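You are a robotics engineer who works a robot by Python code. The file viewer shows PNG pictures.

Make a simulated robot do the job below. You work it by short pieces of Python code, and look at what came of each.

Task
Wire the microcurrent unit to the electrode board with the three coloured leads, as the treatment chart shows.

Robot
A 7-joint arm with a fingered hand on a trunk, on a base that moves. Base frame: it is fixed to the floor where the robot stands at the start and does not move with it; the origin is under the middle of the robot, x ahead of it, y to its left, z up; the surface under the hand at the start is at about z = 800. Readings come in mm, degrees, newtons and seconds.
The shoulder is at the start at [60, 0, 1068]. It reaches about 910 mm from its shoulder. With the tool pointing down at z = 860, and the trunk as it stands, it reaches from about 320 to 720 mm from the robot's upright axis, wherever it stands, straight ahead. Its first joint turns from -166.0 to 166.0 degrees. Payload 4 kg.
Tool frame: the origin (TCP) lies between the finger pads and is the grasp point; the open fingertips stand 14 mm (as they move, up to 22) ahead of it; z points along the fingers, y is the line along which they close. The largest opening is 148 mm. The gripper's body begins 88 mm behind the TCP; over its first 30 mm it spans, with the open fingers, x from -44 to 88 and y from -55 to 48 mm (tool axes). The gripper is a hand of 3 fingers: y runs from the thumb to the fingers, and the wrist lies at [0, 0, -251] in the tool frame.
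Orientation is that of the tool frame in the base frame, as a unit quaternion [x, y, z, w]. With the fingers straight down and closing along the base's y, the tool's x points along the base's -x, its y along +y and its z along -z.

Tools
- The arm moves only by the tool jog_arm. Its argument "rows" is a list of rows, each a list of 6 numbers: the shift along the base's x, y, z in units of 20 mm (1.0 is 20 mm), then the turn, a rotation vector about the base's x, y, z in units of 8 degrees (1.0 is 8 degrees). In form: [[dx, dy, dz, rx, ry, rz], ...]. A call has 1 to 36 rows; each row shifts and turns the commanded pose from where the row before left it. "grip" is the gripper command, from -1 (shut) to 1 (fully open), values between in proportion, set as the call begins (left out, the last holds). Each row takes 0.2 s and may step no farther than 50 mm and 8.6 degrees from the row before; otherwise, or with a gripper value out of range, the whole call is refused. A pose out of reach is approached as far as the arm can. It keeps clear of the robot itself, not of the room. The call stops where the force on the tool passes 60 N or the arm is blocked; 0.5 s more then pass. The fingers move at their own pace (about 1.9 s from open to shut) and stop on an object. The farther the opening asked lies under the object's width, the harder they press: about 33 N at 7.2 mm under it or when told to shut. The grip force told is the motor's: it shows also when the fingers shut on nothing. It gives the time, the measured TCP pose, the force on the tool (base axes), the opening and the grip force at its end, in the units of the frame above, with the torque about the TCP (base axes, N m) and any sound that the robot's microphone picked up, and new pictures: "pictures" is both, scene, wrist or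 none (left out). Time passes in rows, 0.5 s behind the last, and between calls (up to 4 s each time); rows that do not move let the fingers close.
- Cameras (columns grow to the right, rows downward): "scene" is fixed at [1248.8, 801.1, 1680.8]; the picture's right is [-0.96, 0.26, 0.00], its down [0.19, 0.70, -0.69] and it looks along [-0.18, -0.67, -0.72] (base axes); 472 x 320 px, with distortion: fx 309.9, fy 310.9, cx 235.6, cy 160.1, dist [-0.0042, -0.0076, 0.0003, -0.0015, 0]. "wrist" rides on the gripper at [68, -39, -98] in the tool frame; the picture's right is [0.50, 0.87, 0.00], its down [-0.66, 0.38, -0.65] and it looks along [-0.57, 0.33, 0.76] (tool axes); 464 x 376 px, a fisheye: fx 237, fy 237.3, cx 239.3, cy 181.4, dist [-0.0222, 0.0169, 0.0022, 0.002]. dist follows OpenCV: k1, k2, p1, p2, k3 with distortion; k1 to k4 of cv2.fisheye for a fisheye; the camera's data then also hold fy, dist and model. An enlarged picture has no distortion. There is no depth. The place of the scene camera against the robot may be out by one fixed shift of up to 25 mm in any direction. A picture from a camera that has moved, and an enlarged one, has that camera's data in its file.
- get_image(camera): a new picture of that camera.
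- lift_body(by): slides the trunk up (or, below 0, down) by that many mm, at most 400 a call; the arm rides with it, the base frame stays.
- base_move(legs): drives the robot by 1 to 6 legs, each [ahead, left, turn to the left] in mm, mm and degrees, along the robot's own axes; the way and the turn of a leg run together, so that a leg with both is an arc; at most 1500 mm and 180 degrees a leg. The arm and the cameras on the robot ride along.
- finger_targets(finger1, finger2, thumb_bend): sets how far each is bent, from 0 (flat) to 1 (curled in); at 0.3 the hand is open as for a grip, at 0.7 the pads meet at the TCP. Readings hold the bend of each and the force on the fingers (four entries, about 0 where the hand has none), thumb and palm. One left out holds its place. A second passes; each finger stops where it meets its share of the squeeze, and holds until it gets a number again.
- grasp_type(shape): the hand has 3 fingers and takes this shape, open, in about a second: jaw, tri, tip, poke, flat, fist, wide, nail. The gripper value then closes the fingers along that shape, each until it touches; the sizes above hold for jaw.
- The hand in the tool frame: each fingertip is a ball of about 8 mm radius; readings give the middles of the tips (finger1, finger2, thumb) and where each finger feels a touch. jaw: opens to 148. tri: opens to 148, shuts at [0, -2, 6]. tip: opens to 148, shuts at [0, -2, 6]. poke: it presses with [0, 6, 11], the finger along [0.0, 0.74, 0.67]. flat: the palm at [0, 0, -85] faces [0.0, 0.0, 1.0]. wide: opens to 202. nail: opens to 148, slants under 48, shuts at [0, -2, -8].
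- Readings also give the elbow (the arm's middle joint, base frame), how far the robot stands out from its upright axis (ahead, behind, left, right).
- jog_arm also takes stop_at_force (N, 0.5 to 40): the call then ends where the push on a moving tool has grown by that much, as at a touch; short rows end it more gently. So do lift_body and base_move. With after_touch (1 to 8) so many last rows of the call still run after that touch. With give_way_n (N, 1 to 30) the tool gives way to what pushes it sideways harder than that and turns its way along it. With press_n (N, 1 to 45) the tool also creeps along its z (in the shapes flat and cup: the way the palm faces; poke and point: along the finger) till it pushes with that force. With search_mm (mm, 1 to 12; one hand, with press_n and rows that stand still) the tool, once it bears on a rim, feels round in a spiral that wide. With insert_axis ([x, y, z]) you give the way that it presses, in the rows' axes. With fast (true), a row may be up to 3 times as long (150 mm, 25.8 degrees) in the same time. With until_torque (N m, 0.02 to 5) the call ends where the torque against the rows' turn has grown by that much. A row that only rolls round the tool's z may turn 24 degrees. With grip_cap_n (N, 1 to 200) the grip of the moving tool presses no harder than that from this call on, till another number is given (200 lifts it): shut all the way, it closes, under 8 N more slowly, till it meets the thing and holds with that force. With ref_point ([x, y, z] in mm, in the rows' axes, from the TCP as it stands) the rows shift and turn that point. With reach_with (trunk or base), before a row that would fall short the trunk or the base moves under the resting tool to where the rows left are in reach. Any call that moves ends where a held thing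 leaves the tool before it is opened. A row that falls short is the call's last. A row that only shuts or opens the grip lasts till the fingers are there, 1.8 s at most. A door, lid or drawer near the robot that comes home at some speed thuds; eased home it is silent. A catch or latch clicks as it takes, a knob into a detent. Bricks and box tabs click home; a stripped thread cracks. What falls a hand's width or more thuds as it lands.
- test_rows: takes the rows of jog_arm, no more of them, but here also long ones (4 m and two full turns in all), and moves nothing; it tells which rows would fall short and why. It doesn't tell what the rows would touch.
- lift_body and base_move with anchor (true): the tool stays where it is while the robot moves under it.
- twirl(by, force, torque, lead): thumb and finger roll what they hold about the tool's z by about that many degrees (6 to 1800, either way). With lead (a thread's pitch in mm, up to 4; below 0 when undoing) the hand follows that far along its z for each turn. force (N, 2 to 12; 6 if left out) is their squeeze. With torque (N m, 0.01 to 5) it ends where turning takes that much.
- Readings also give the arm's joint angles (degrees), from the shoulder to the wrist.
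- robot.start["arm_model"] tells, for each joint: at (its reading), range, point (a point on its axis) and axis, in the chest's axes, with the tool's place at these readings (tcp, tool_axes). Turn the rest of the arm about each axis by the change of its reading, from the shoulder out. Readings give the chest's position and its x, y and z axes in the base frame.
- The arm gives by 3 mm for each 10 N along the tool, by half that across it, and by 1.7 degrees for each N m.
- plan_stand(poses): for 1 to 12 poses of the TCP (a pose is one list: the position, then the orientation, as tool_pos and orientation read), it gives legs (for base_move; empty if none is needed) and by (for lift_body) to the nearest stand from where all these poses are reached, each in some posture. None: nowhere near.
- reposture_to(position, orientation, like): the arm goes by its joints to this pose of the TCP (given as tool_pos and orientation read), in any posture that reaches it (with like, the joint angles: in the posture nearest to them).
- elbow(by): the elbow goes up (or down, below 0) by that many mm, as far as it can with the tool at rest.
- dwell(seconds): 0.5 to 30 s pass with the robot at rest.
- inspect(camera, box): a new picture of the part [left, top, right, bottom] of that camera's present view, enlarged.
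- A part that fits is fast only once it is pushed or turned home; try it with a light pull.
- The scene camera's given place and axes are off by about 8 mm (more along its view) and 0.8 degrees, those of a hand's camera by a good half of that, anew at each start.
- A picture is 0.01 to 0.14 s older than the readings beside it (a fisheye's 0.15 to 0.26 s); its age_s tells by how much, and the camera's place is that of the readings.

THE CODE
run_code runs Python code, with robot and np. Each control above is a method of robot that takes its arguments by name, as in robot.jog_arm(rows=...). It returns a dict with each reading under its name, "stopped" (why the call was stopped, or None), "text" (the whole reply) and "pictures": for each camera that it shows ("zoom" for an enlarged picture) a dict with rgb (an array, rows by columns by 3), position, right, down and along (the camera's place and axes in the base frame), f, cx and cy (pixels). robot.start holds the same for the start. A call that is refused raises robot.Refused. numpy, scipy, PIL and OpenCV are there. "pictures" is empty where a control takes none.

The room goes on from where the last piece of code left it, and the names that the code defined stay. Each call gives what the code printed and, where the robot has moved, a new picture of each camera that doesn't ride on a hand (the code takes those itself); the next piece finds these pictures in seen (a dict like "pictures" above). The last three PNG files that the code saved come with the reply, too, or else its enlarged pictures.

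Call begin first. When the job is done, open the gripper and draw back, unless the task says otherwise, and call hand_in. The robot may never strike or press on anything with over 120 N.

Request:
begin()

```text
The code runs in /workdir/runs/start0.
time: 0.0
tool_pos: [447.3, -350.3, 1046.7]
orientation: [0.0, 1.0, -0.001, 0.0]
contact_force: [0.2, -0.7, 0.6]
moment: [0.0, -0.01, 0.01]
grip_width: 148.0
grip_force: 0.1
shape: jaw
bend: [0.3, 0.3, 0.3]
finger forces: [0.0, 0.0, 0.1, 0.1, 0.1, 0.0]
fingertips: [[71.5, 40.6, 5.9], [-70.7, 41.3, 5.7], [0.3, -82.0, 5.5]]
joint angles: [51.8, 30.5, 15.1, 74.4, -7.8, 76.1, -126.8]
elbow: [191.2, -153.8, 1338.8]
trunk travel left (down, up): [-503.0, 87.0]
robot x, y, heading: [3.0, -1.2, 0.0]
stands out: [530.0, 285.0, 329.0, 441.0]
chest position: [0.4, -0.3, 1068.6]
chest axes: [[1.0, 0.0, -0.0001], [0.0, 1.0, 0.0], [0.0001, 0.0, 1.0]]
at 0 s; pictures: scene
```

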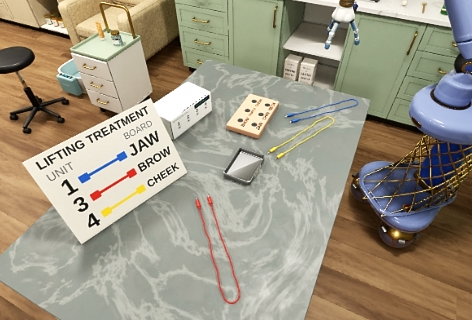

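```python
from PIL import Image
import json
print(robot.start.keys())
print(robot.start['arm_model'])
for k,v in robot.start['pictures']['scene'].items():
    if k!='rgb': print(k,v)
def save(p,n):
    Image.fromarray(np.asarray(p['rgb']).astype(np.uint8)).save(n)
r=robot.inspect(camera='scene',box=[140,70,300,190]); save(r['pictures']['zoom'],'a.png')
print({k:v for k,v in r['pictures']['zoom'].items() if k!='rgb'}, r['pictures']['zoom']['rgb'].shape)
r=robot.inspect(camera='scene',box=[20,90,200,250]); save(r['pictures']['zoom'],'b.png')
r=robot.get_image(camera='wrist'); save(r['pictures']['wrist'],'c.png')
print({k:v for k,v in r['pictures']['wrist'].items() if k!='rgb'})
print(r['text'])
```

```text
dict_keys(['stopped', 'text', 'time', 'tool_pos', 'orientation', 'contact_force', 'moment', 'grip_width', 'grip_force', 'shape', 'bend', 'finger forces', 'fingertips', 'joint angles', 'elbow', 'trunk travel left (down, up)', 'robot x, y, heading', 'stands out', 'chest position', 'chest axes', 'pictures', 'arm_model'])
{'at': [51.79, 30.52, 15.08, 74.39, -7.82, 76.09, -126.83], 'range': [[-164.0, 164.0], [-84.0, 118.0], [-147.0, 147.0], [2.0, 147.0], [-164.0, 164.0], [-115.0, 115.0], [-172.0, 172.0]], 'point': [[60.0, 0.0, -161.7], [59.9, 0.0, 0.2], [91.7, -40.3, 87.2], [191.9, -152.3, 272.3], [276.3, -221.7, 282.5], [447.1, -349.6, 229.6], [447.1, -349.6, 159.6]], 'axis': [[0.0001, 0.0, -1.0], [0.7858, 0.6185, 0.0], [0.314, -0.399, 0.8615], [0.6201, 0.7733, 0.1321], [0.7769, -0.5819, -0.2404], [0.5995, 0.8003, 0.0001], [0.0001, 0.0001, -1.0]], 'slides': [False, False, False, False, False, False, False], 'tcp': [447.1, -349.6, -21.0], 'tool_axes': [[-1.0, 0.0001, -0.0001], [0.0001, 1.0, 0.0001], [0.0001, 0.0001, -1.0]]}
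position [1248.8  801.1 1680.8]
right [-0.9649  0.2626  0.    ]
down [ 0.1894  0.696  -0.6926]
along [-0.1819 -0.6683 -0.7213]
f 309.9
cx 235.6
cy 160.1
fy 310.9
dist [-0.0042 -0.0076  0.0003 -0.0015  0.    ]
model radial
age_s 0.022
{'position': array([1248.8,  801.1, 1680.8]), 'right': array([-0.9649,  0.2626,  0.    ]), 'down': array([ 0.1894,  0.696 , -0.6926]), 'along': array([-0.1819, -0.6683, -0.7213]), 'f': 825.6, 'cx': 277.1, 'cy': 239.4, 'age_s': 0.022} (319, 472, 3)
{'position': array([ 378.3, -388.3, 1143.8]), 'right': array([-5.004e-01,  8.658e-01,  1.000e-04]), 'down': array([0.6557, 0.3789, 0.6531]), 'along': array([ 0.5654,  0.3269, -0.7573]), 'f': 237.0, 'cx': 239.3, 'cy': 181.4, 'fy': 237.3, 'dist': array([-0.0222,  0.0169,  0.0022,  0.002 ]), 'model': 'fisheye', 'age_s': 0.177}
taken
at 0 s; pictures: a.png, b.png, c.png
```

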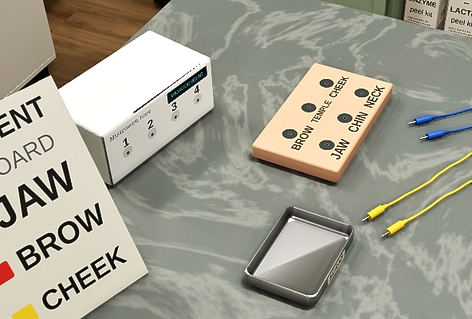

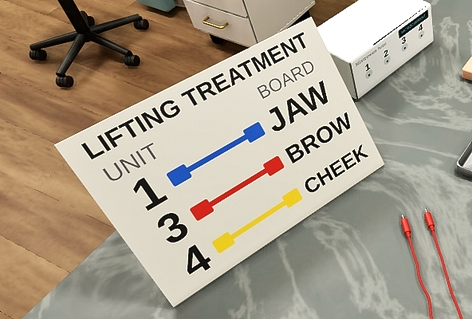

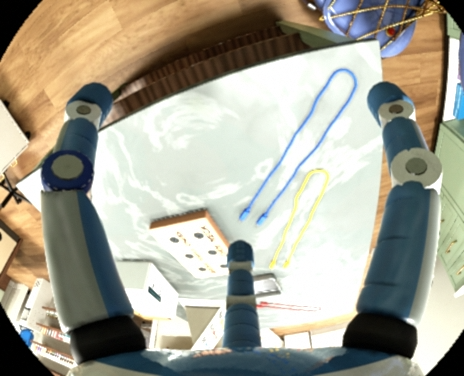

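```python
import cv2
from scipy.spatial.transform import Rotation as R
def zoom(cam,box,n=None,scale=2):
    r=robot.inspect(camera=cam,box=box); p=r['pictures']['zoom']
    if n:
        im=Image.fromarray(np.asarray(p['rgb']).astype(np.uint8))
        im=im.resize((im.width*scale,im.height*scale),Image.LANCZOS); im.save(n)
    return p
def ray(p,u,v):
    m=p.get('model')
    fx=p['f']; fy=p.get('fy',fx)
    if m=='fisheye':
        K=np.array([[fx,0,p['cx']],[0,fy,p['cy']],[0,0,1.]])
        xd=(u-p['cx'])/fx; yd=(v-p['cy'])/fy
        td=np.hypot(xd,yd); k=p['dist']; t=td
        for i in range(20):
            f=t*(1+k[0]*t**2+k[1]*t**4+k[2]*t**6+k[3]*t**8)-td
            df=1+3*k[0]*t**2+5*k[1]*t**4+7*k[2]*t**6+9*k[3]*t**8
            t-=f/df
        s=np.sin(t)/max(td,1e-9)
        d=np.array([xd*s,yd*s,np.cos(t)])
    elif m=='radial':
        K=np.array([[fx,0,p['cx']],[0,fy,p['cy']],[0,0,1.]])
        x,y=cv2.undistortPoints(np.array([[[u,v]]],float),K,np.array(p['dist']))[0,0]
        d=np.array([x,y,1.])
    else:
        d=np.array([(u-p['cx'])/fx,(v-p['cy'])/fy,1.])
    w=d[0]*np.array(p['right'])+d[1]*np.array(p['down'])+d[2]*np.array(p['along'])
    return np.array(p['position'],float), w/np.linalg.norm(w)
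def onz(p,u,v,z):
    o,d=ray(p,u,v); return o+d*(z-o[2])/d[2]
def proj(p,X):
    d=np.array(X,float)-np.array(p['position'])
    c=np.array([d@p['right'],d@p['down'],d@p['along']])
    fx=p['f']; fy=p.get('fy',fx)
    if p.get('model')=='fisheye':
        r=np.hypot(c[0],c[1]); t=np.arctan2(r,c[2]); k=p['dist']
        td=t*(1+k[0]*t**2+k[1]*t**4+k[2]*t**6+k[3]*t**8)
        return np.array([p['cx']+fx*td*c[0]/r,p['cy']+fy*td*c[1]/r])
    return np.array([p['cx']+fx*c[0]/c[2],p['cy']+fy*c[1]/c[2]])
zU=zoom('scene',[148,78,220,144],'a.png')
zB=zoom('scene',[220,88,300,142],'b.png')
zP=zoom('scene',[260,95,366,167],'c.png')
for z in (zU,zB,zP): print(z['rgb'].shape,z['f'],z['cx'],z['cy'])
S0=robot.start['pictures']['scene']
for n,(u,v) in dict(board=(251,114),unitfrontL=(172,139),unitfrontR=(212,111),blue=(290,115),blueloop=(357,101),yellow=(274,150),yloop=(334,118),red=(203,200),redloop=(232,302),tray=(243,166),chartL=(80,244),chartR=(187,173), tableC=(369,100), tableC2=(308,315), tableC3=(208,60)).items():
    print(n,onz(S0,u,v,800).round())
```

```text
(319, 472, 3) 1502.0 485.8 396.6
(319, 472, 3) 1827.2 91.6 424.9
(319, 472, 3) 1374.3 -108.5 288.4
board [ 881. -279.  800.]
unitfrontL [1253. -204.  800.]
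unitfrontR [1050. -348.  800.]
blue [ 711. -225.  800.]
blueloop [ 356. -242.  800.]
yellow [861. -29. 800.]
yloop [ 526. -152.  800.]
red [1188.  142.  800.]
redloop [1177.  501.  800.]
tray [1007.   23.  800.]
chartL [1592.  207.  800.]
chartR [1222.    2.  800.]
tableC [ 295. -234.  800.]
tableC2 [990. 587. 800.]
tableC3 [ 971. -818.  800.]
at 0 s; pictures: a.png, b.png, c.png
```

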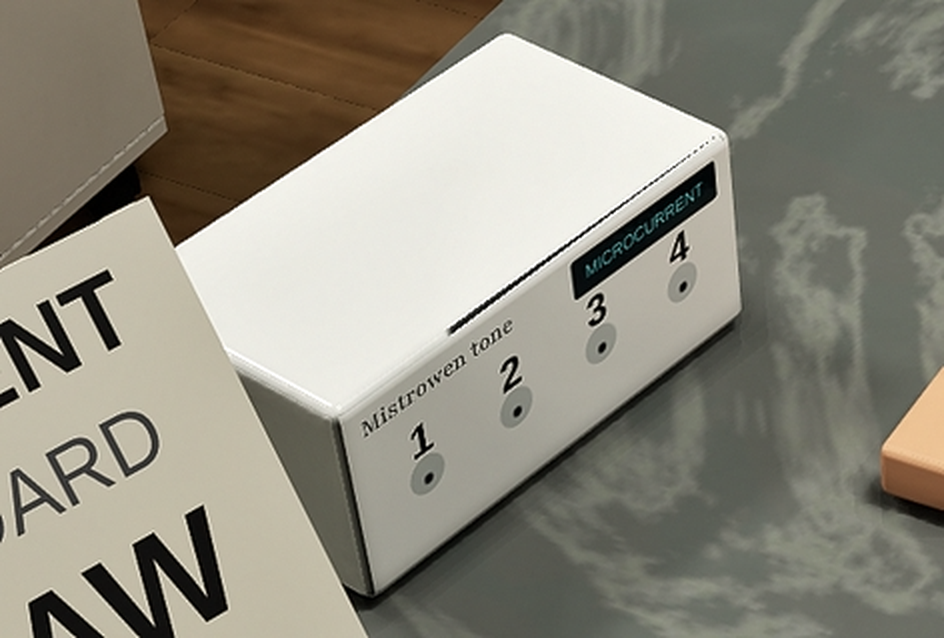

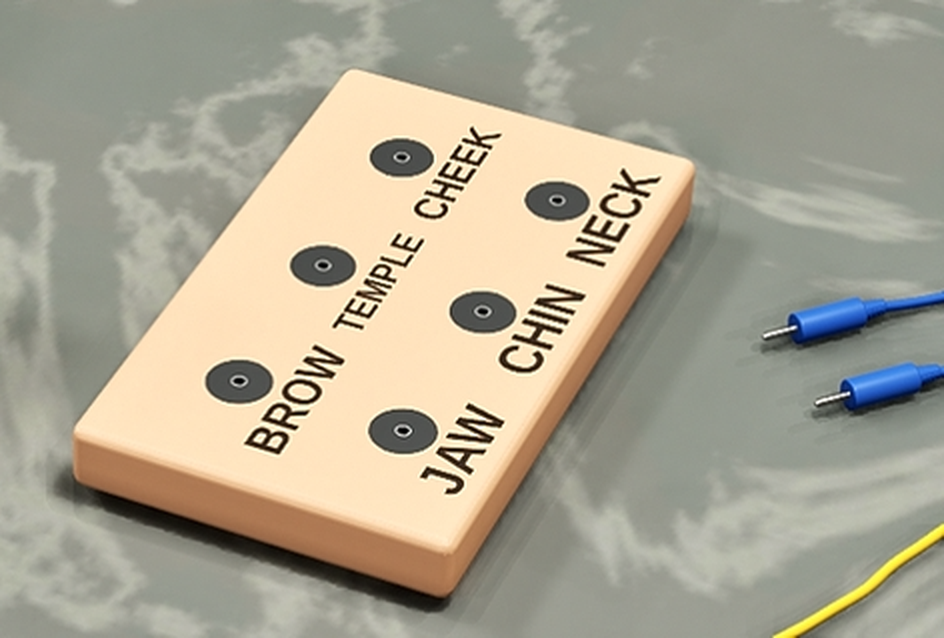

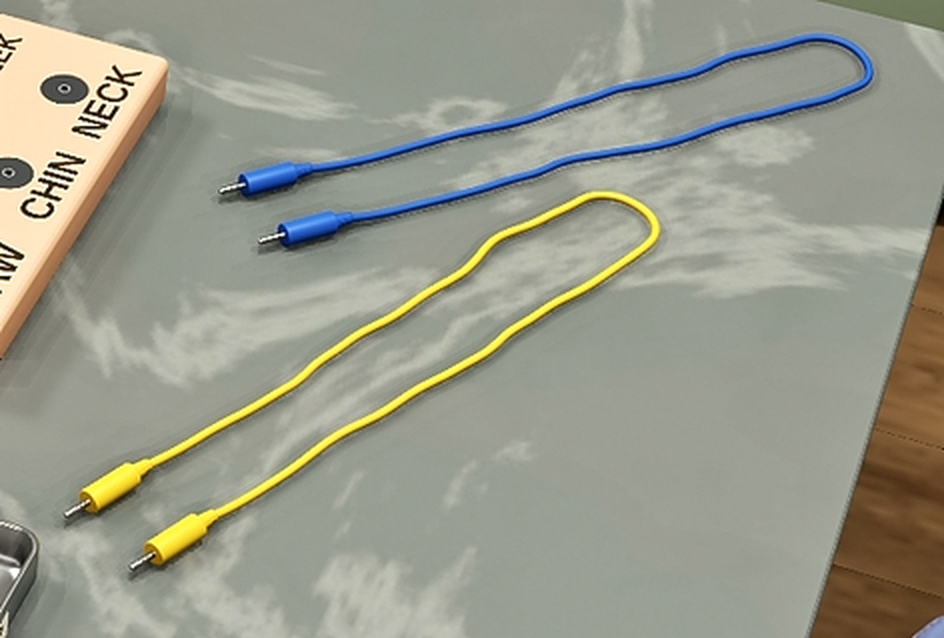

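```python
Z=[0]*6
def sv(p,n,scale=2):
    im=Image.fromarray(np.asarray(p['rgb']).astype(np.uint8))
    im=im.resize((int(im.width*scale),int(im.height*scale)),Image.LANCZOS); im.save(n)
for sh in ['jaw','tip','nail']:
    r=robot.grasp_type(shape=sh)
    print(sh,r['fingertips'],r['grip_width'],r['bend'])
    for g in [0,-0.4,-0.6,-0.8,-0.9]:
        r=robot.jog_arm(rows=[Z]*4,grip=g)
        print('  ',g,r['fingertips'],r['grip_width'],r['bend'],r['grip_force'])
        if g==-0.8:
            sv(robot.get_image(camera='wrist')['pictures']['wrist'],sh+'.png')
print(r['text'])
```

```text
jaw [[71.5, 40.6, 5.9], [-70.7, 41.3, 5.7], [0.3, -82.0, 5.5]] 148.0 [0.3, 0.3, 0.3]
   0 [[39.3, 21.2, 5.8], [-39.0, 22.5, 5.8], [-0.6, -45.4, 6.1]] 73.6 [0.5, 0.5, 0.5] 0.1
   -0.4 [[26.0, 15.3, 6.0], [-25.5, 14.3, 6.4], [0.1, -28.9, 5.4]] 44.9 [0.58, 0.58, 0.58] 0.1
   -0.6 [[19.7, 11.8, 5.6], [-18.5, 10.6, 6.1], [0.6, -22.5, 6.0]] 28.8 [0.62, 0.62, 0.62] 0.1
   -0.8 [[13.9, 8.5, 4.9], [-13.1, 7.6, 5.4], [0.4, -15.1, 6.1]] 15.6 [0.66, 0.66, 0.66] 0.0
   -0.9 [[10.0, 6.8, 6.0], [-9.3, 6.4, 6.0], [0.5, -11.8, 6.4]] 7.1 [0.68, 0.68, 0.68] 0.1
tip [[69.3, 39.6, 7.2], [-70.0, 40.2, 7.0], [-0.1, -81.1, 6.6]] 141.3 [0.31, 0.31, 0.32]
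   0 [[38.6, 22.4, 5.9], [-37.6, 22.3, 6.3], [0.3, -45.3, 5.6]] 74.0 [0.5, 0.5, 0.5] 0.1
   -0.4 [[26.1, 14.6, 6.4], [-25.7, 14.8, 5.8], [0.0, -30.3, 5.2]] 44.5 [0.58, 0.58, 0.58] 0.1
   -0.6 [[18.6, 10.5, 5.6], [-18.7, 10.9, 5.8], [-0.3, -23.3, 6.6]] 28.8 [0.62, 0.62, 0.62] 0.1
   -0.8 [[12.8, 7.0, 5.2], [-13.2, 7.4, 4.5], [0.4, -14.7, 6.0]] 15.4 [0.66, 0.66, 0.66] 0.1
   -0.9 [[9.9, 4.6, 5.8], [-10.3, 5.1, 6.0], [0.5, -11.7, 6.3]] 6.9 [0.68, 0.68, 0.68] 0.1
nail [[69.3, 40.7, 6.7], [-69.3, 40.2, 6.6], [0.2, -81.4, 6.3]] 138.4 [0.31, 0.31, 0.33]
   0 [[38.3, 23.2, 6.2], [-38.6, 22.9, 5.6], [0.7, -44.9, 5.5]] 73.3 [0.5, 0.5, 0.5] 0.1
   -0.4 [[26.5, 15.2, -8.0], [-24.9, 14.9, -8.2], [-0.2, -30.1, -7.9]] 41.8 [0.62, 0.62, 0.51] 0.1
   -0.6 [[19.9, 11.2, -8.5], [-20.1, 10.6, -8.4], [-1.0, -22.8, -8.0]] 28.5 [0.67, 0.67, 0.55] 0.0
   -0.8 [[12.6, 8.9, -7.9], [-12.2, 7.3, -8.1], [0.2, -14.7, -8.3]] 14.3 [0.71, 0.71, 0.59] 0.1
   -0.9 [[9.6, 6.3, -8.9], [-10.2, 6.0, -7.8], [0.5, -11.8, -7.5]] 8.0 [0.73, 0.73, 0.61] 0.0
time: 28.9
tool_pos: [447.3, -350.3, 1046.7]
orientation: [0.0, 1.0, -0.001, 0.0]
contact_force: [0.3, 0.1, 0.2]
mean force: [-0.03, 0.01, 0.1]
moment: [-0.03, 0.03, -0.01]
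grip_width: 8.0
grip_force: 0.0
shape: nail
bend: [0.73, 0.73, 0.61]
finger forces: [0.0, 0.1, 0.1, 0.0, 0.0, 0.1]
fingertips: [[9.6, 6.3, -8.9], [-10.2, 6.0, -7.8], [0.5, -11.8, -7.5]]
joint angles: [51.8, 30.5, 15.1, 74.4, -7.8, 76.1, -126.8]
elbow: [191.2, -153.8, 1338.8]
joints allow a turn about the tool's z of: [330.0, -50.0]
trunk travel left (down, up): [-503.0, 87.0]
robot x, y, heading: [3.0, -1.2, 0.0]
stands out: [509.0, 285.0, 329.0, 416.0]
chest position: [0.4, -0.3, 1068.6]
chest axes: [[1.0, 0.0, -0.0001], [0.0, 1.0, 0.0], [0.0001, 0.0, 1.0]]
at 29 s; pictures: scene, jaw.png, tip.png, nail.png
```

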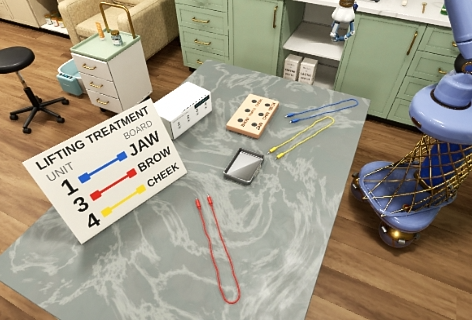

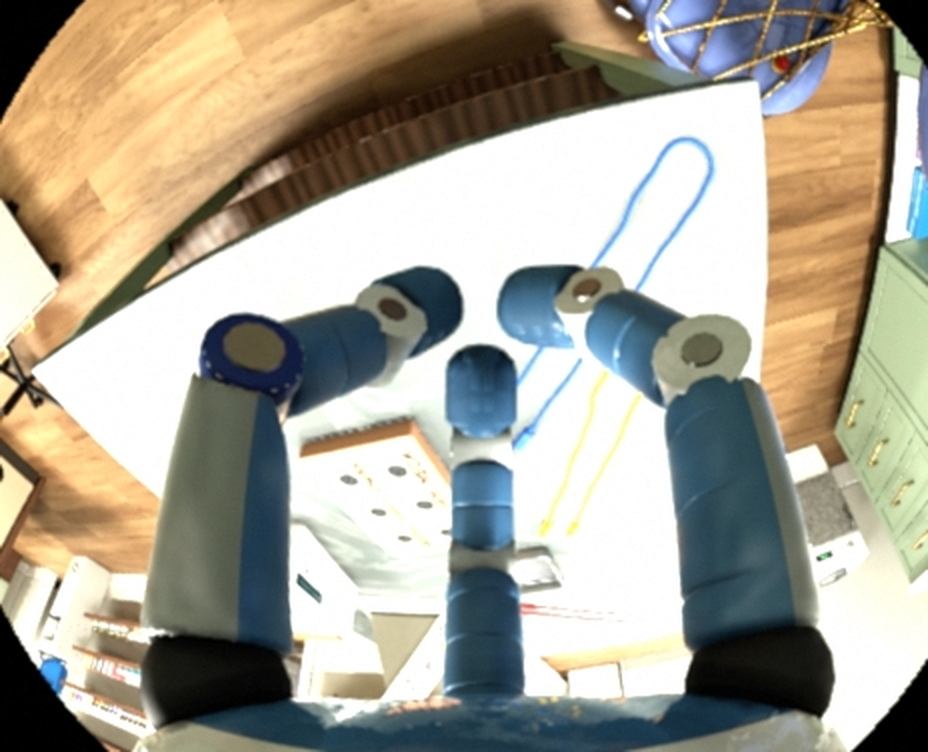

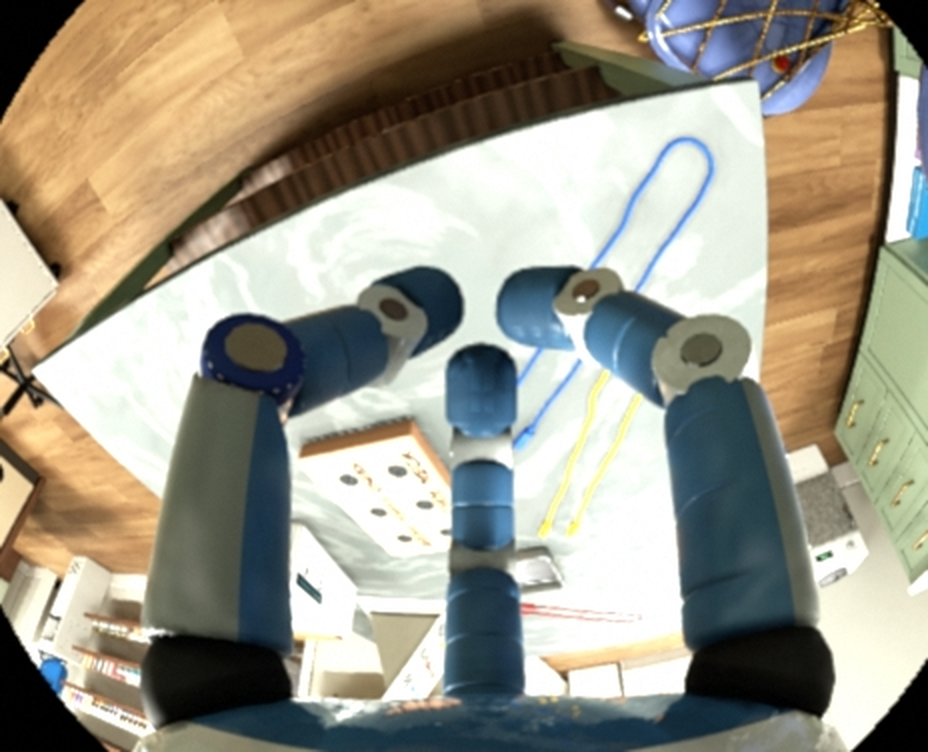

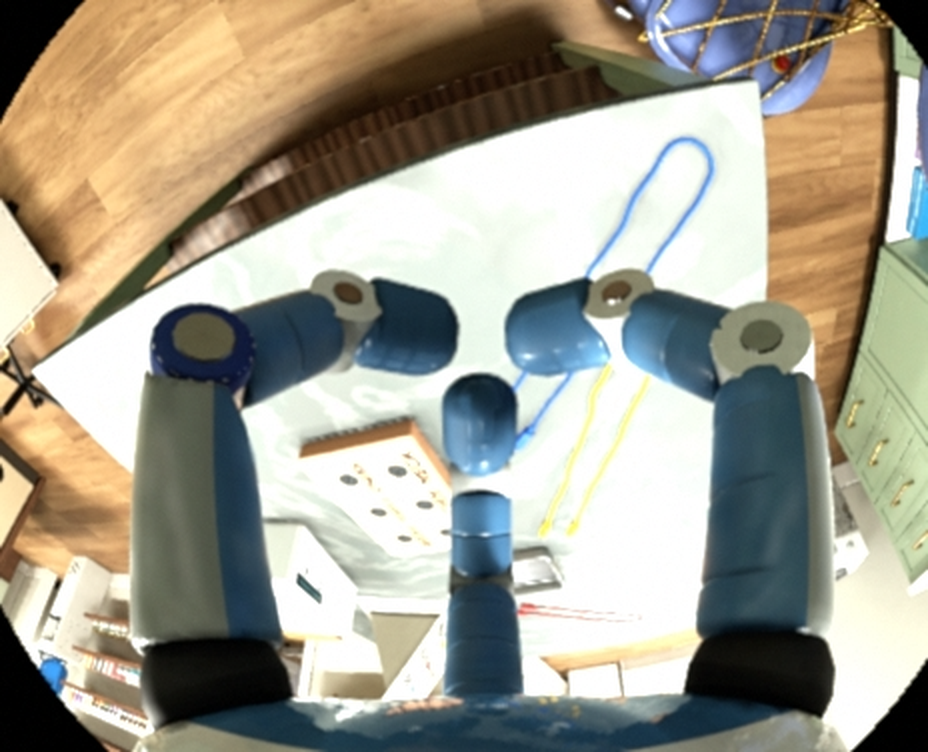

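```python
np.set_printoptions(suppress=True,precision=2,linewidth=160)
def h(u,v): return (u-0.5)/2,(v-0.5)/2
A=onz(zU,*h(375,596),800); B=onz(zU,*h(742,316),800)
print('unit bottom',A,B,np.linalg.norm(A-B),np.degrees(np.arctan2(*(A-B)[[1,0]])))
t=(A-B)/np.linalg.norm(A-B); n=np.array([t[1],-t[0],0])
def onplane(p,u,v,P,n):
    o,d=ray(p,u,v); return o+d*((P-o)@n)/(d@n)
for nm,(u,v) in dict(s1=(428,477),s2=(517,411),s3=(601,347),s4=(683,286),tl=(338,412),tr=(726,135)).items():
    print(nm,onplane(zU,*h(u,v),A,n))
print('board bottom',onz(zB,*h(445,598),800),onz(zB,*h(77,482),800))
for nm,(u,v) in dict(brow=(239,380),temple=(323,265),cheek=(401,157),jaw=(403,430),chin=(483,311),neck=(557,200),c1=(450,550),c2=(75,435),c3=(350,68),c4=(695,163)).items():
    print(nm,onz(zB,*h(u,v),828))
for nm,pts in dict(b1=[(219,191),(246,184),(294,172)],b2=[(259,241),(284,235),(335,222)],y1=[(65,516),(88,502),(135,474)],y2=[(130,569),(153,554),(200,524)]).items():
    P=[onz(zP,*h(*q),807) for q in pts]; print(nm,P,np.linalg.norm(P[0]-P[1]),np.linalg.norm(P[1]-P[2]))
zoom('scene',[300,60,472,280],'a.png')
zoom('scene',[170,185,250,240],'b.png')
r=robot.jog_arm(rows=[Z]*2,grip=1)
r=robot.grasp_type(shape='jaw')
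sv(robot.get_image(camera='wrist')['pictures']['wrist'],'c.png')
```

```text
unit bottom [1245.45 -197.78  800.  ] [1049.76 -350.55  800.  ] 248.25803054059566 37.97846164205272
s1 [1213.65 -222.6   839.93]
s2 [1169.3  -257.22  839.91]
s3 [1125.35 -291.53  840.77]
s4 [1080.53 -326.52  840.86]
tl [1245.99 -197.35  902.25]
tr [1051.68 -349.05  903.37]
board bottom [ 903.57 -111.21  800.  ] [1015.16 -207.61  800.  ]
brow [ 950.84 -215.92  828.  ]
temple [ 900.88 -274.4   828.  ]
cheek [ 850.94 -333.35  828.  ]
jaw [ 901.13 -172.58  828.  ]
chin [ 850.87 -231.35  828.  ]
neck [ 800.81 -290.23  828.  ]
c1 [ 905.08 -105.58  828.  ]
c2 [1016.92 -201.16  828.  ]
c3 [ 852.41 -397.43  828.  ]
c4 [ 740.15 -299.04  828.  ]
b1 [array([ 742.69, -213.51,  807.  ]), array([ 727.26, -215.26,  807.  ]), array([ 699.77, -218.04,  807.  ])] 15.52165956523538 27.634180204007198
b2 [array([ 738.16, -170.81,  807.  ]), array([ 724.3 , -171.93,  807.  ]), array([ 695.58, -174.78,  807.  ])] 13.905457511818083 28.86295590871086
y1 [array([896.06, -12.13, 807.  ]), array([883.04, -17.9 , 807.  ]), array([856.17, -29.47, 807.  ])] 14.23561424983878 29.260880743526293
y2 [array([879.32,  26.82, 807.  ]), array([866.25,  20.77, 807.  ]), array([839.24,   8.6 , 807.  ])] 14.406062777431035 29.618907156967087
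at 32 s; pictures: scene, a.png, b.png, c.png
```

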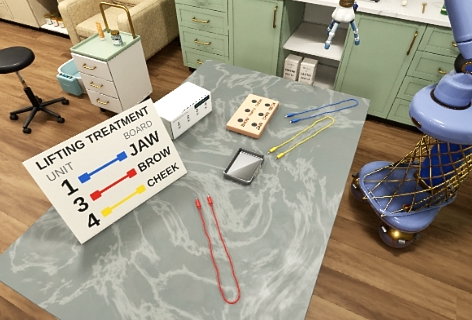

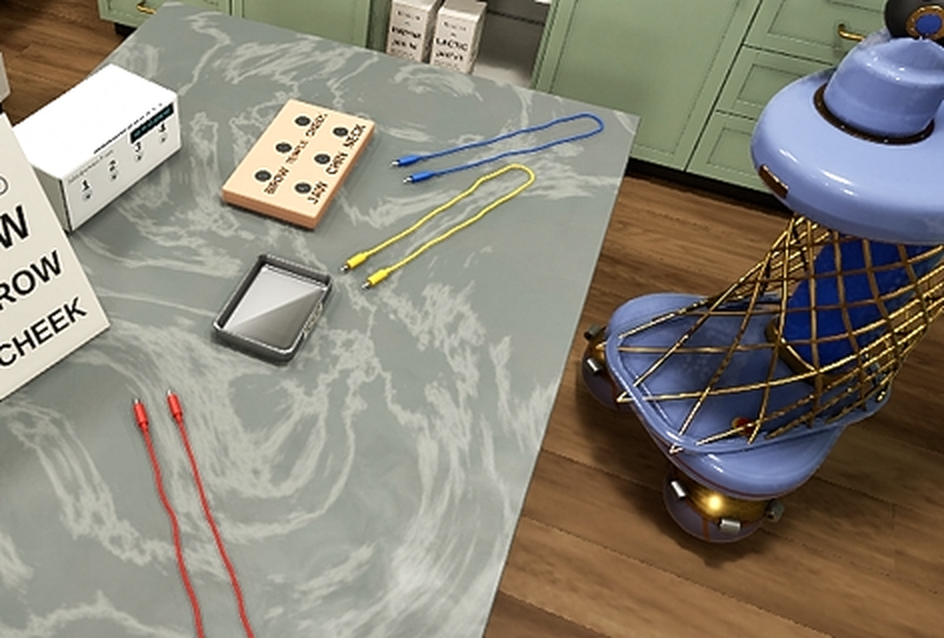

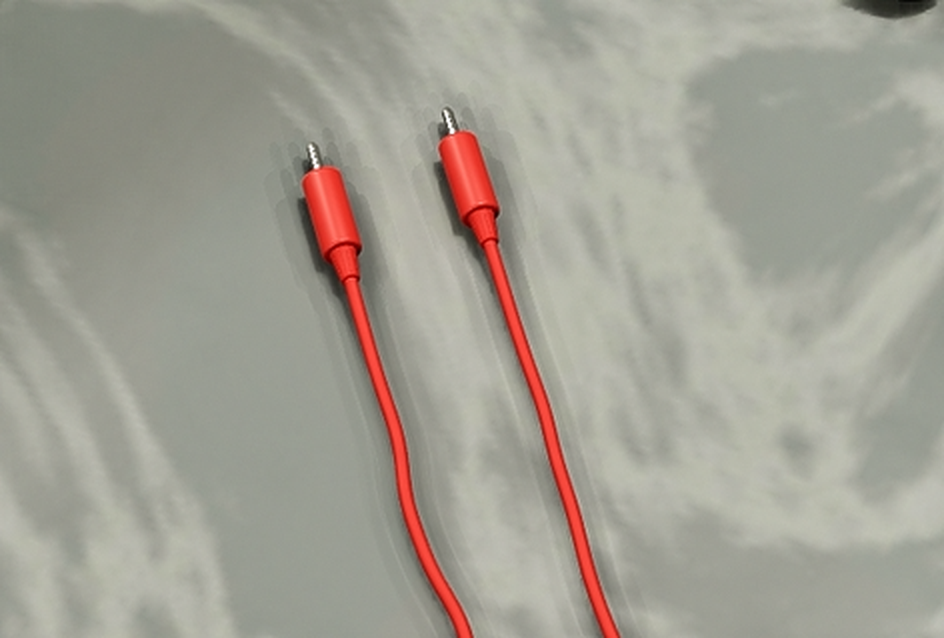

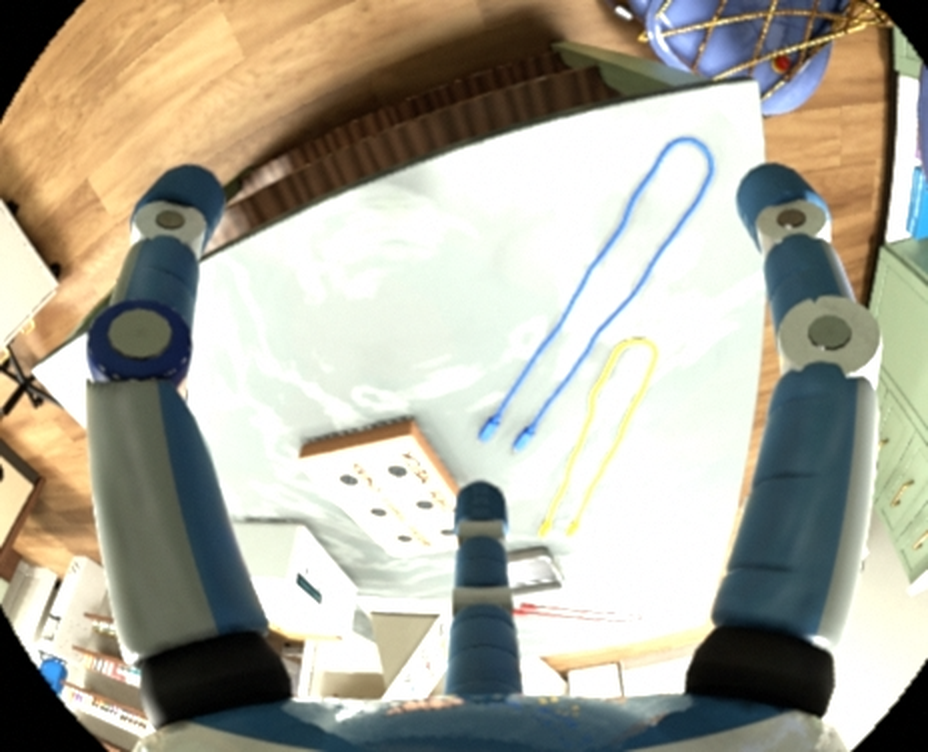

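```python
zR=zoom('scene',[330,130,472,280],'a.png')
print(zR['rgb'].shape)
zR0=zoom('scene',[300,60,472,280])
for nm,(u,v),z in [('wheel near',(712,510),70),('wheel far',(605,365),70),('saucer left',(752,150),850),('saucer left',(752,150),800),('saucer left',(752,150),750)]:
    print(nm,onz(zR0,*h(u,v),z))
W0=robot.get_image(camera='wrist')['pictures']['wrist']
for nm,(u,v),z in [('corner',(759,82),800),('edge',(765,160),800),('edge',(745,480),800),('edgeR',(200,262),800),('farR',(33,371),800),('blue1',(490,429),807),('blue2',(524,437),807),('green',(555,45),0),('cheek',(348,480),828),('neck',(397,470),828)]:
    print(nm,onz(W0,*h(u,v),z))
zoom('wrist',[240,0,464,130],'b.png')
```

```text
(319, 472, 3)
wheel near [101.75 148.36  70.  ]
wheel far [ 111.63 -244.58   70.  ]
saucer left [225.18 -53.81 850.  ]
saucer left [ 163.58 -105.26  800.  ]
saucer left [ 101.98 -156.71  750.  ]
corner [ 283.92 -196.73  800.  ]
edge [ 328.34 -147.23  800.  ]
edge [635.27 210.85 800.  ]
edgeR [ 656.93 -523.18  800.  ]
farR [ 967.97 -787.19  800.  ]
blue1 [ 704.42 -186.21  807.  ]
blue2 [ 697.46 -146.79  807.  ]
green [ 323.11 -221.46    0.  ]
cheek [ 850.71 -295.42  828.  ]
neck [ 798.37 -252.74  828.  ]
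at 32 s; pictures: a.png, b.png
```

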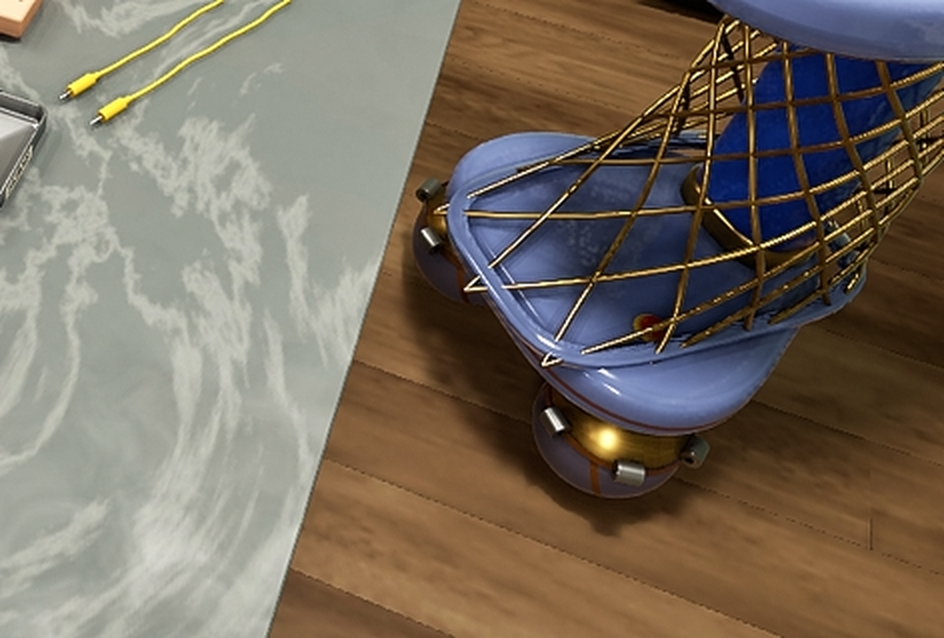

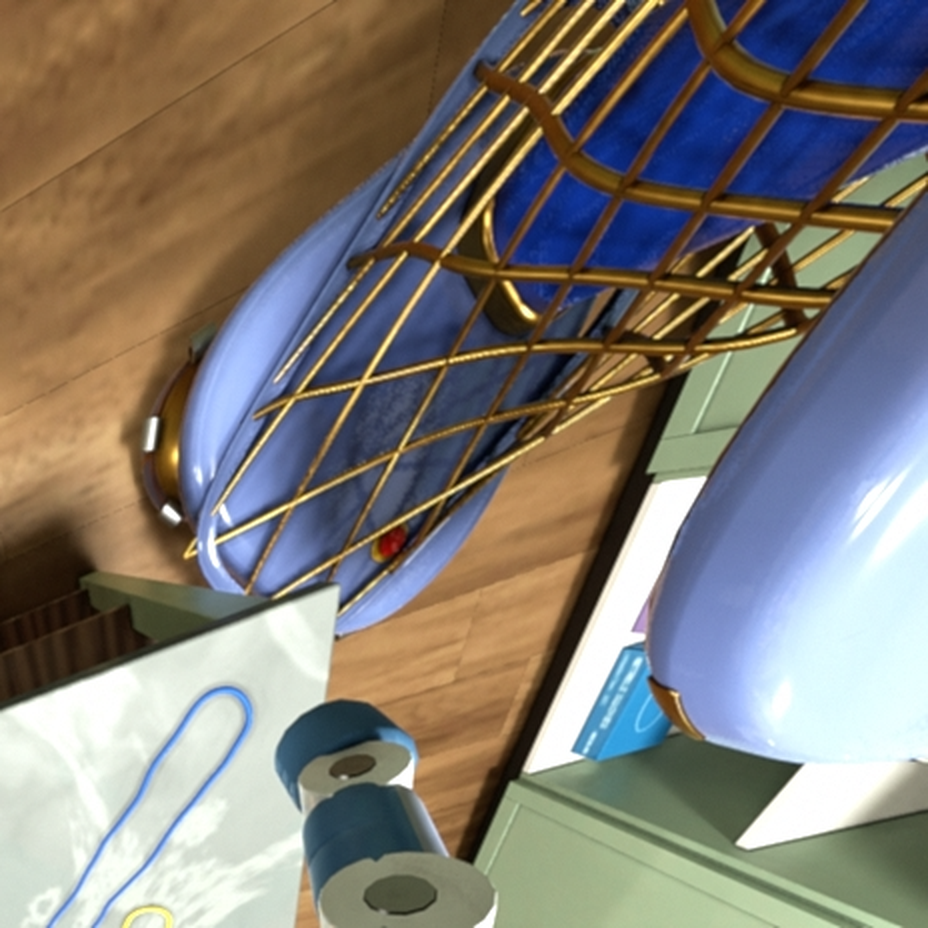

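```python
ST={}
def upd(r):
    ST.clear(); ST.update(r); return r
def cur():
    return np.array(ST['tool_pos'],float), R.from_quat(ST['orientation'])
def brief(r=None):
    r=r or ST
    print('t',r['time'],'pos',r['tool_pos'],'F',r['contact_force'],'M',r['moment'],'w',r['grip_width'],'gf',r['grip_force'],'stop',r['stopped'])
def mkrows(p0,R0,p1,R1,step=30,ang=6):
    dp=np.array(p1,float)-p0; rv=np.degrees((R1*R0.inv()).as_rotvec())
    n=int(max(1,np.ceil(np.linalg.norm(dp)/step),np.ceil(np.linalg.norm(rv)/ang)))
    return [list(map(float,np.r_[dp/n/20,rv/n/8]))]*n
def jog(rows,**k):
    for i in range(0,len(rows),36):
        r=upd(robot.jog_arm(rows=rows[i:i+36],**k))
        if r['stopped']: print('STOPPED:',r['stopped']); break
    return r
def goto(p=None,Q=None,step=30,ang=6,**k):
    p0,R0=cur()
    p=p0 if p is None else np.array(p,float); Q=R0 if Q is None else Q
    r=jog(mkrows(p0,R0,p,Q,step,ang),**k)
    p1,R1=cur()
    e=np.linalg.norm(p1-p); ea=np.degrees((Q*R1.inv()).magnitude())
    if e>2.5 or ea>1.2: print('goto err',(p1-p),round(ea,2))
    return r
def test(p,Q):
    p0,R0=cur(); r=robot.test_rows(rows=mkrows(p0,R0,p,Q,45,8)[:36]); print(r['text']); return r
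def wrist(n=None):
    p=robot.get_image(camera='wrist')['pictures']['wrist']; p['tcp']=cur()
    if n: sv(p,n)
    return p
upd(robot.dwell(seconds=0.5))
zc=zoom('wrist',[240,0,464,130])
print('cabinet line',onz(zc,*h(655,480),0),onz(zc,*h(500,810),0),'leg foot',onz(zc,*h(85,580),0))
Rd=cur()[1]
def Rz(a): return R.from_euler('z',a,degrees=True)
goto([520,-50,1046],Rz(25)*Rd); 
goto([420,330,1046],Rz(50)*Rd); brief(); print(ST['joint angles'],ST['elbow'])
Wa=wrist('a.png')
```

```text
cabinet line [-317.12  604.33    0.  ] [ 141.77 1105.37    0.  ] leg foot [ 322.54 -215.96    0.  ]
t 38.5 pos [419.1, 328.4, 1045.0] F [0.2, 0.2, -0.3] M [0.0, -0.01, 0.01] w 148.0 gf 0.1 stop None
[-14.4, 28.3, 40.5, 84.5, -18.8, 74.1, -83.0] [229.8, 69.4, 1353.0]
at 38 s; pictures: scene, a.png
```

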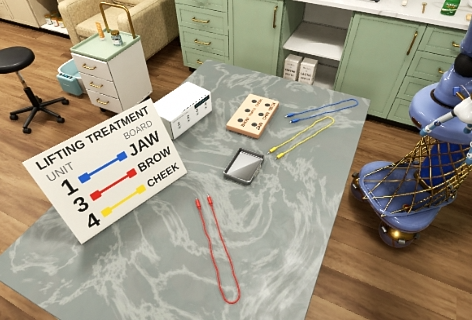

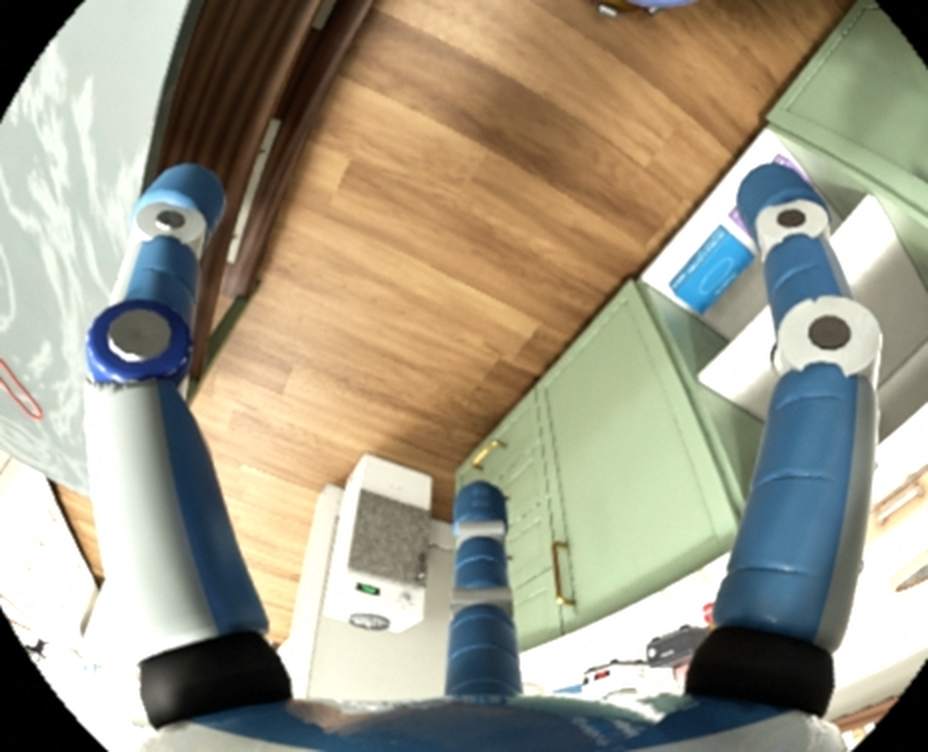

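```python
goto([330,400,1046],Rz(-70)*Rd,ang=8)
goto([330,400,720],None); brief(); print(ST['joint angles'],ST['elbow'],ST['trunk travel left (down, up)'])
Wb=wrist('a.png')
goto([330,400,620],None); brief(); print(ST['joint angles'],ST['elbow'],ST['trunk travel left (down, up)'])
Wc=wrist('b.png')
```

```text
goto err [1.8 2.2 1.2] 0.28
t 44.6 pos [328.2, 401.7, 720.2] F [0.2, 1.3, 0.9] M [0.01, -0.02, 0.0] w 148.0 gf 0.1 stop None
[-47.5, 54.9, 11.5, 96.4, -18.3, 30.9, 49.8] [255.1, 221.1, 1235.1] [-503.0, 87.0]
t 45.8 pos [331.6, 399.3, 620.6] F [-0.5, -0.2, -0.4] M [0.04, -0.02, 0.0] w 148.0 gf 0.0 stop None
[-49.5, 69.1, 8.3, 88.8, -19.4, 23.8, 50.1] [268.5, 249.0, 1156.2] [-503.0, 87.0]
at 46 s; pictures: scene, a.png, b.png
```

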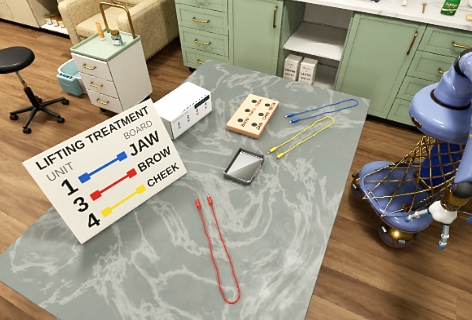

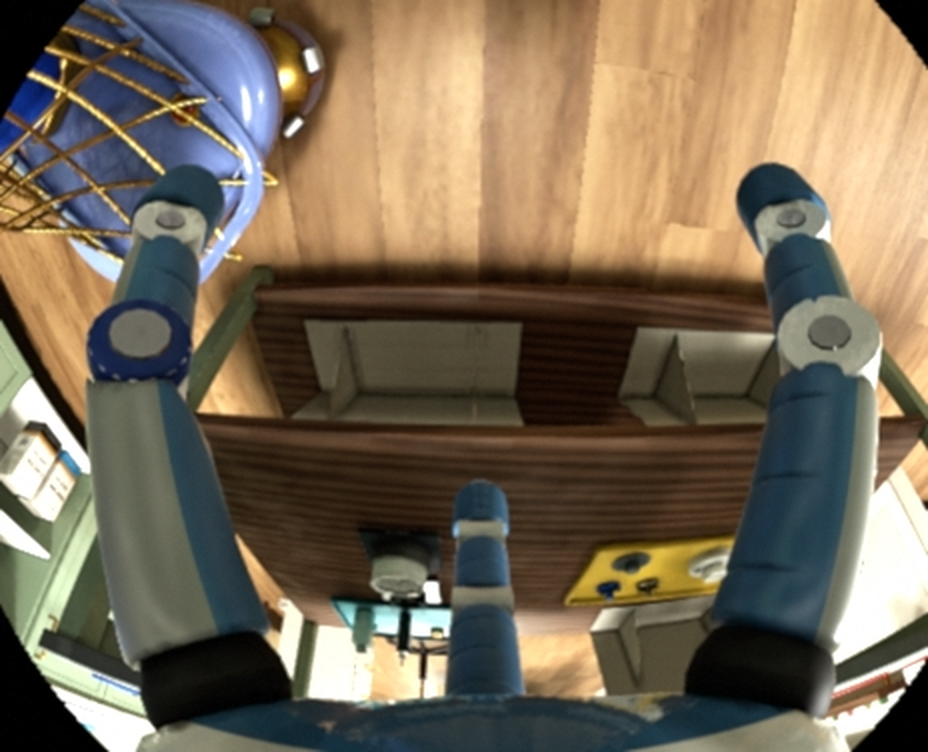

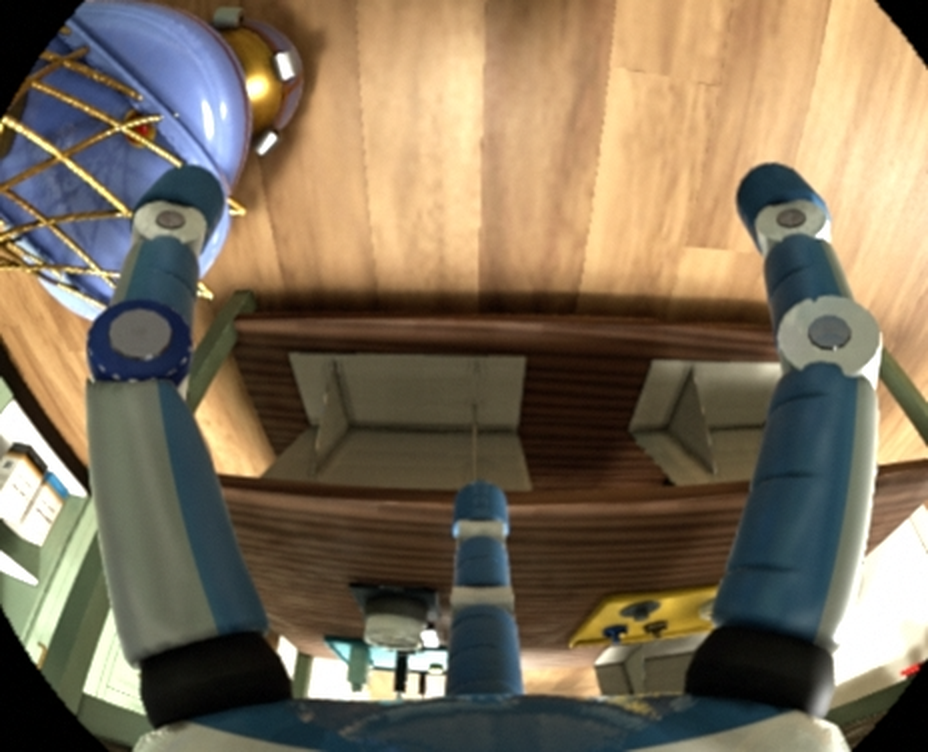

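```python
def tri(obs):
    A=np.zeros((3,3)); b=np.zeros(3); rs=[]
    for p,(u,v) in obs:
        o,d=ray(p,u,v); M=np.eye(3)-np.outer(d,d); A+=M; b+=M@o; rs.append((o,M))
    X=np.linalg.solve(A,b); return X,[round(float(np.linalg.norm(M@(X-o))),1) for o,M in rs]
TH=np.radians(-40.7); U=np.array([np.cos(TH),np.sin(TH),0]); V=np.array([-np.sin(TH),np.cos(TH),0])
def uv(X): return np.array([X@U,X@V,X[2]])
for nm,a,b in [('box corner',(305,321),(289,354)),('box2',(523,323),(526,357)),('shelf1 corner',(256,290),(237,320)),('spike',(276,182),(244,211)),('spike2',(241,258),(212,297)),('roller',(312,60),(287,66)),('roller2',(293,126),(266,143))]:
    X,e=tri([(Wb,h(*a)),(Wc,h(*b))]); print(nm,X,uv(X),e)
print('foot',uv(onz(Wb,*h(262,268),0)),uv(onz(Wc,*h(243,291),0)))
# shelf edges in the middle column
for nm,a,b in [('low',(481,285),(481,317)),('mid',(520,425),(521,488))]:
    X,e=tri([(Wb,h(*a)),(Wc,h(*b))]); print(nm,X,uv(X),e)
goto([330,400,950],None)
goto([20,500,950],Rz(-30)*Rd); print(ST['stands out'],ST['elbow'])
Wd=wrist('a.png')
```

```text
box corner [ 435.11 -113.37  131.43] [403.79 197.79 131.43] [1.6, 1.6]
box2 [688.51 196.58 143.46] [393.79 598.01 143.46] [0.4, 0.4]
shelf1 corner [ 329.81 -163.64   94.17] [356.75  91.01  94.17] [2.8, 2.8]
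spike [235.13 135.22 257.5 ] [ 90.09 255.84 257.5 ] [1.8, 1.8]
spike2 [267.81  15.29 272.38] [193.07 186.23 272.38] [3.2, 3.2]
roller [127.76 230.5   73.82] [-53.45 258.07  73.82] [1.8, 1.8]
roller2 [189.53 160.03 146.13] [ 39.34 244.92 146.13] [2.2, 2.2]
foot [358.66  61.95   0.  ] [356.88  64.27   0.  ]
low [580.89 191.56 147.4 ] [315.48 524.03 147.4 ] [0.8, 0.8]
mid [640.31 204.32 419.32] [352.21 572.44 419.32] [1.9, 1.9]
[261.0, 285.0, 583.0, 261.0] [103.1, 214.3, 1328.2]
at 51 s; pictures: scene, a.png
```

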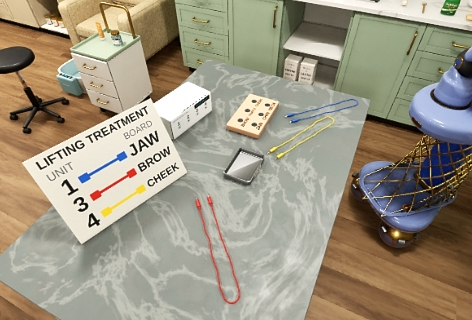

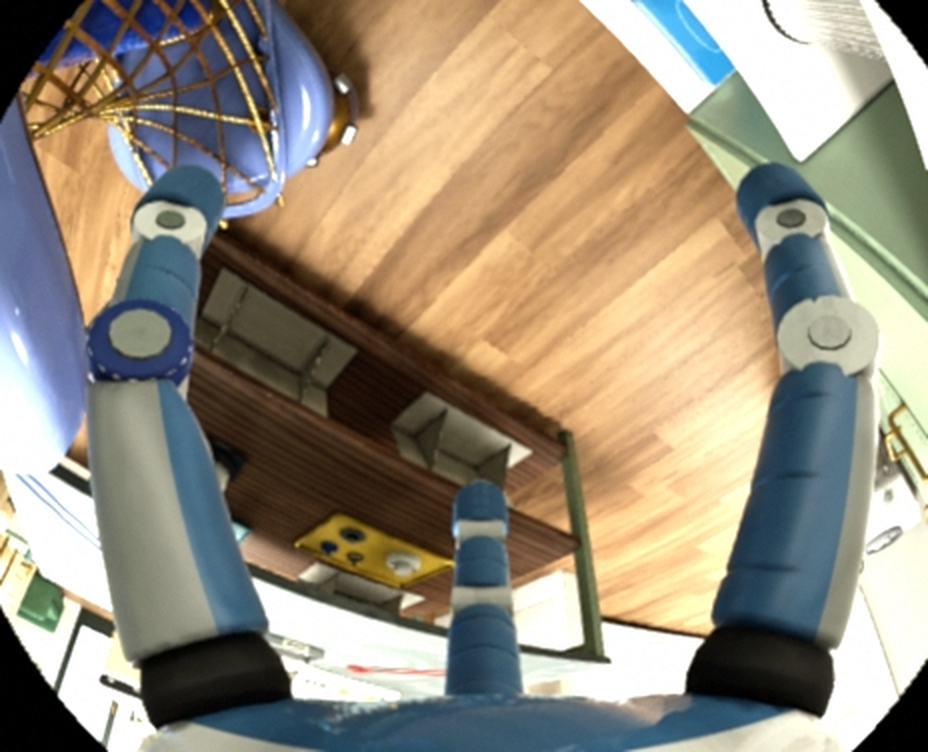

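```python
goto([330,380,1080],Rz(0)*Rd)
goto([480,0,1080],Rz(-30)*Rd); print(ST['joint angles'],ST['elbow'])
r=upd(robot.base_move(legs=[[0,0,-40.7],[0,520,0]])); print(r['text'])
Wa=wrist('a.png')
```

```text
goto err [ 1.9 -3.8 -0.2] 0.49
[11.1, 11.4, 12.8, 96.1, -2.4, 72.9, -57.7] [159.6, -11.8, 1393.4]
time: 62.6
tool_pos: [707.6, 86.3, 1080.2]
orientation: [0.579, 0.815, 0.002, 0.0]
contact_force: [-0.7, -0.5, 0.1]
moment: [0.01, 0.0, -0.05]
grip_width: 148.0
grip_force: 0.0
shape: jaw
bend: [0.3, 0.29, 0.3]
finger forces: [0.1, 0.1, 0.1, 0.0, 0.0, 0.0]
fingertips: [[71.1, 40.0, 6.2], [-70.4, 41.0, 6.3], [0.5, -82.5, 5.2]]
joint angles: [11.0, 11.3, 12.9, 96.2, -2.5, 72.8, -57.6]
elbow: [458.0, 283.9, 1391.1]
trunk travel left (down, up): [-504.0, 86.0]
robot x, y, heading: [339.5, 397.3, -40.8]
stands out: [571.0, 346.0, 328.0, 325.0]
chest position: [342.0, 398.2, 1068.7]
chest axes: [[0.7586, -0.6516, -0.0001], [0.6516, 0.7586, 0.0004], [-0.0002, -0.0003, 1.0]]
at 63 s; pictures: scene, a.png
```

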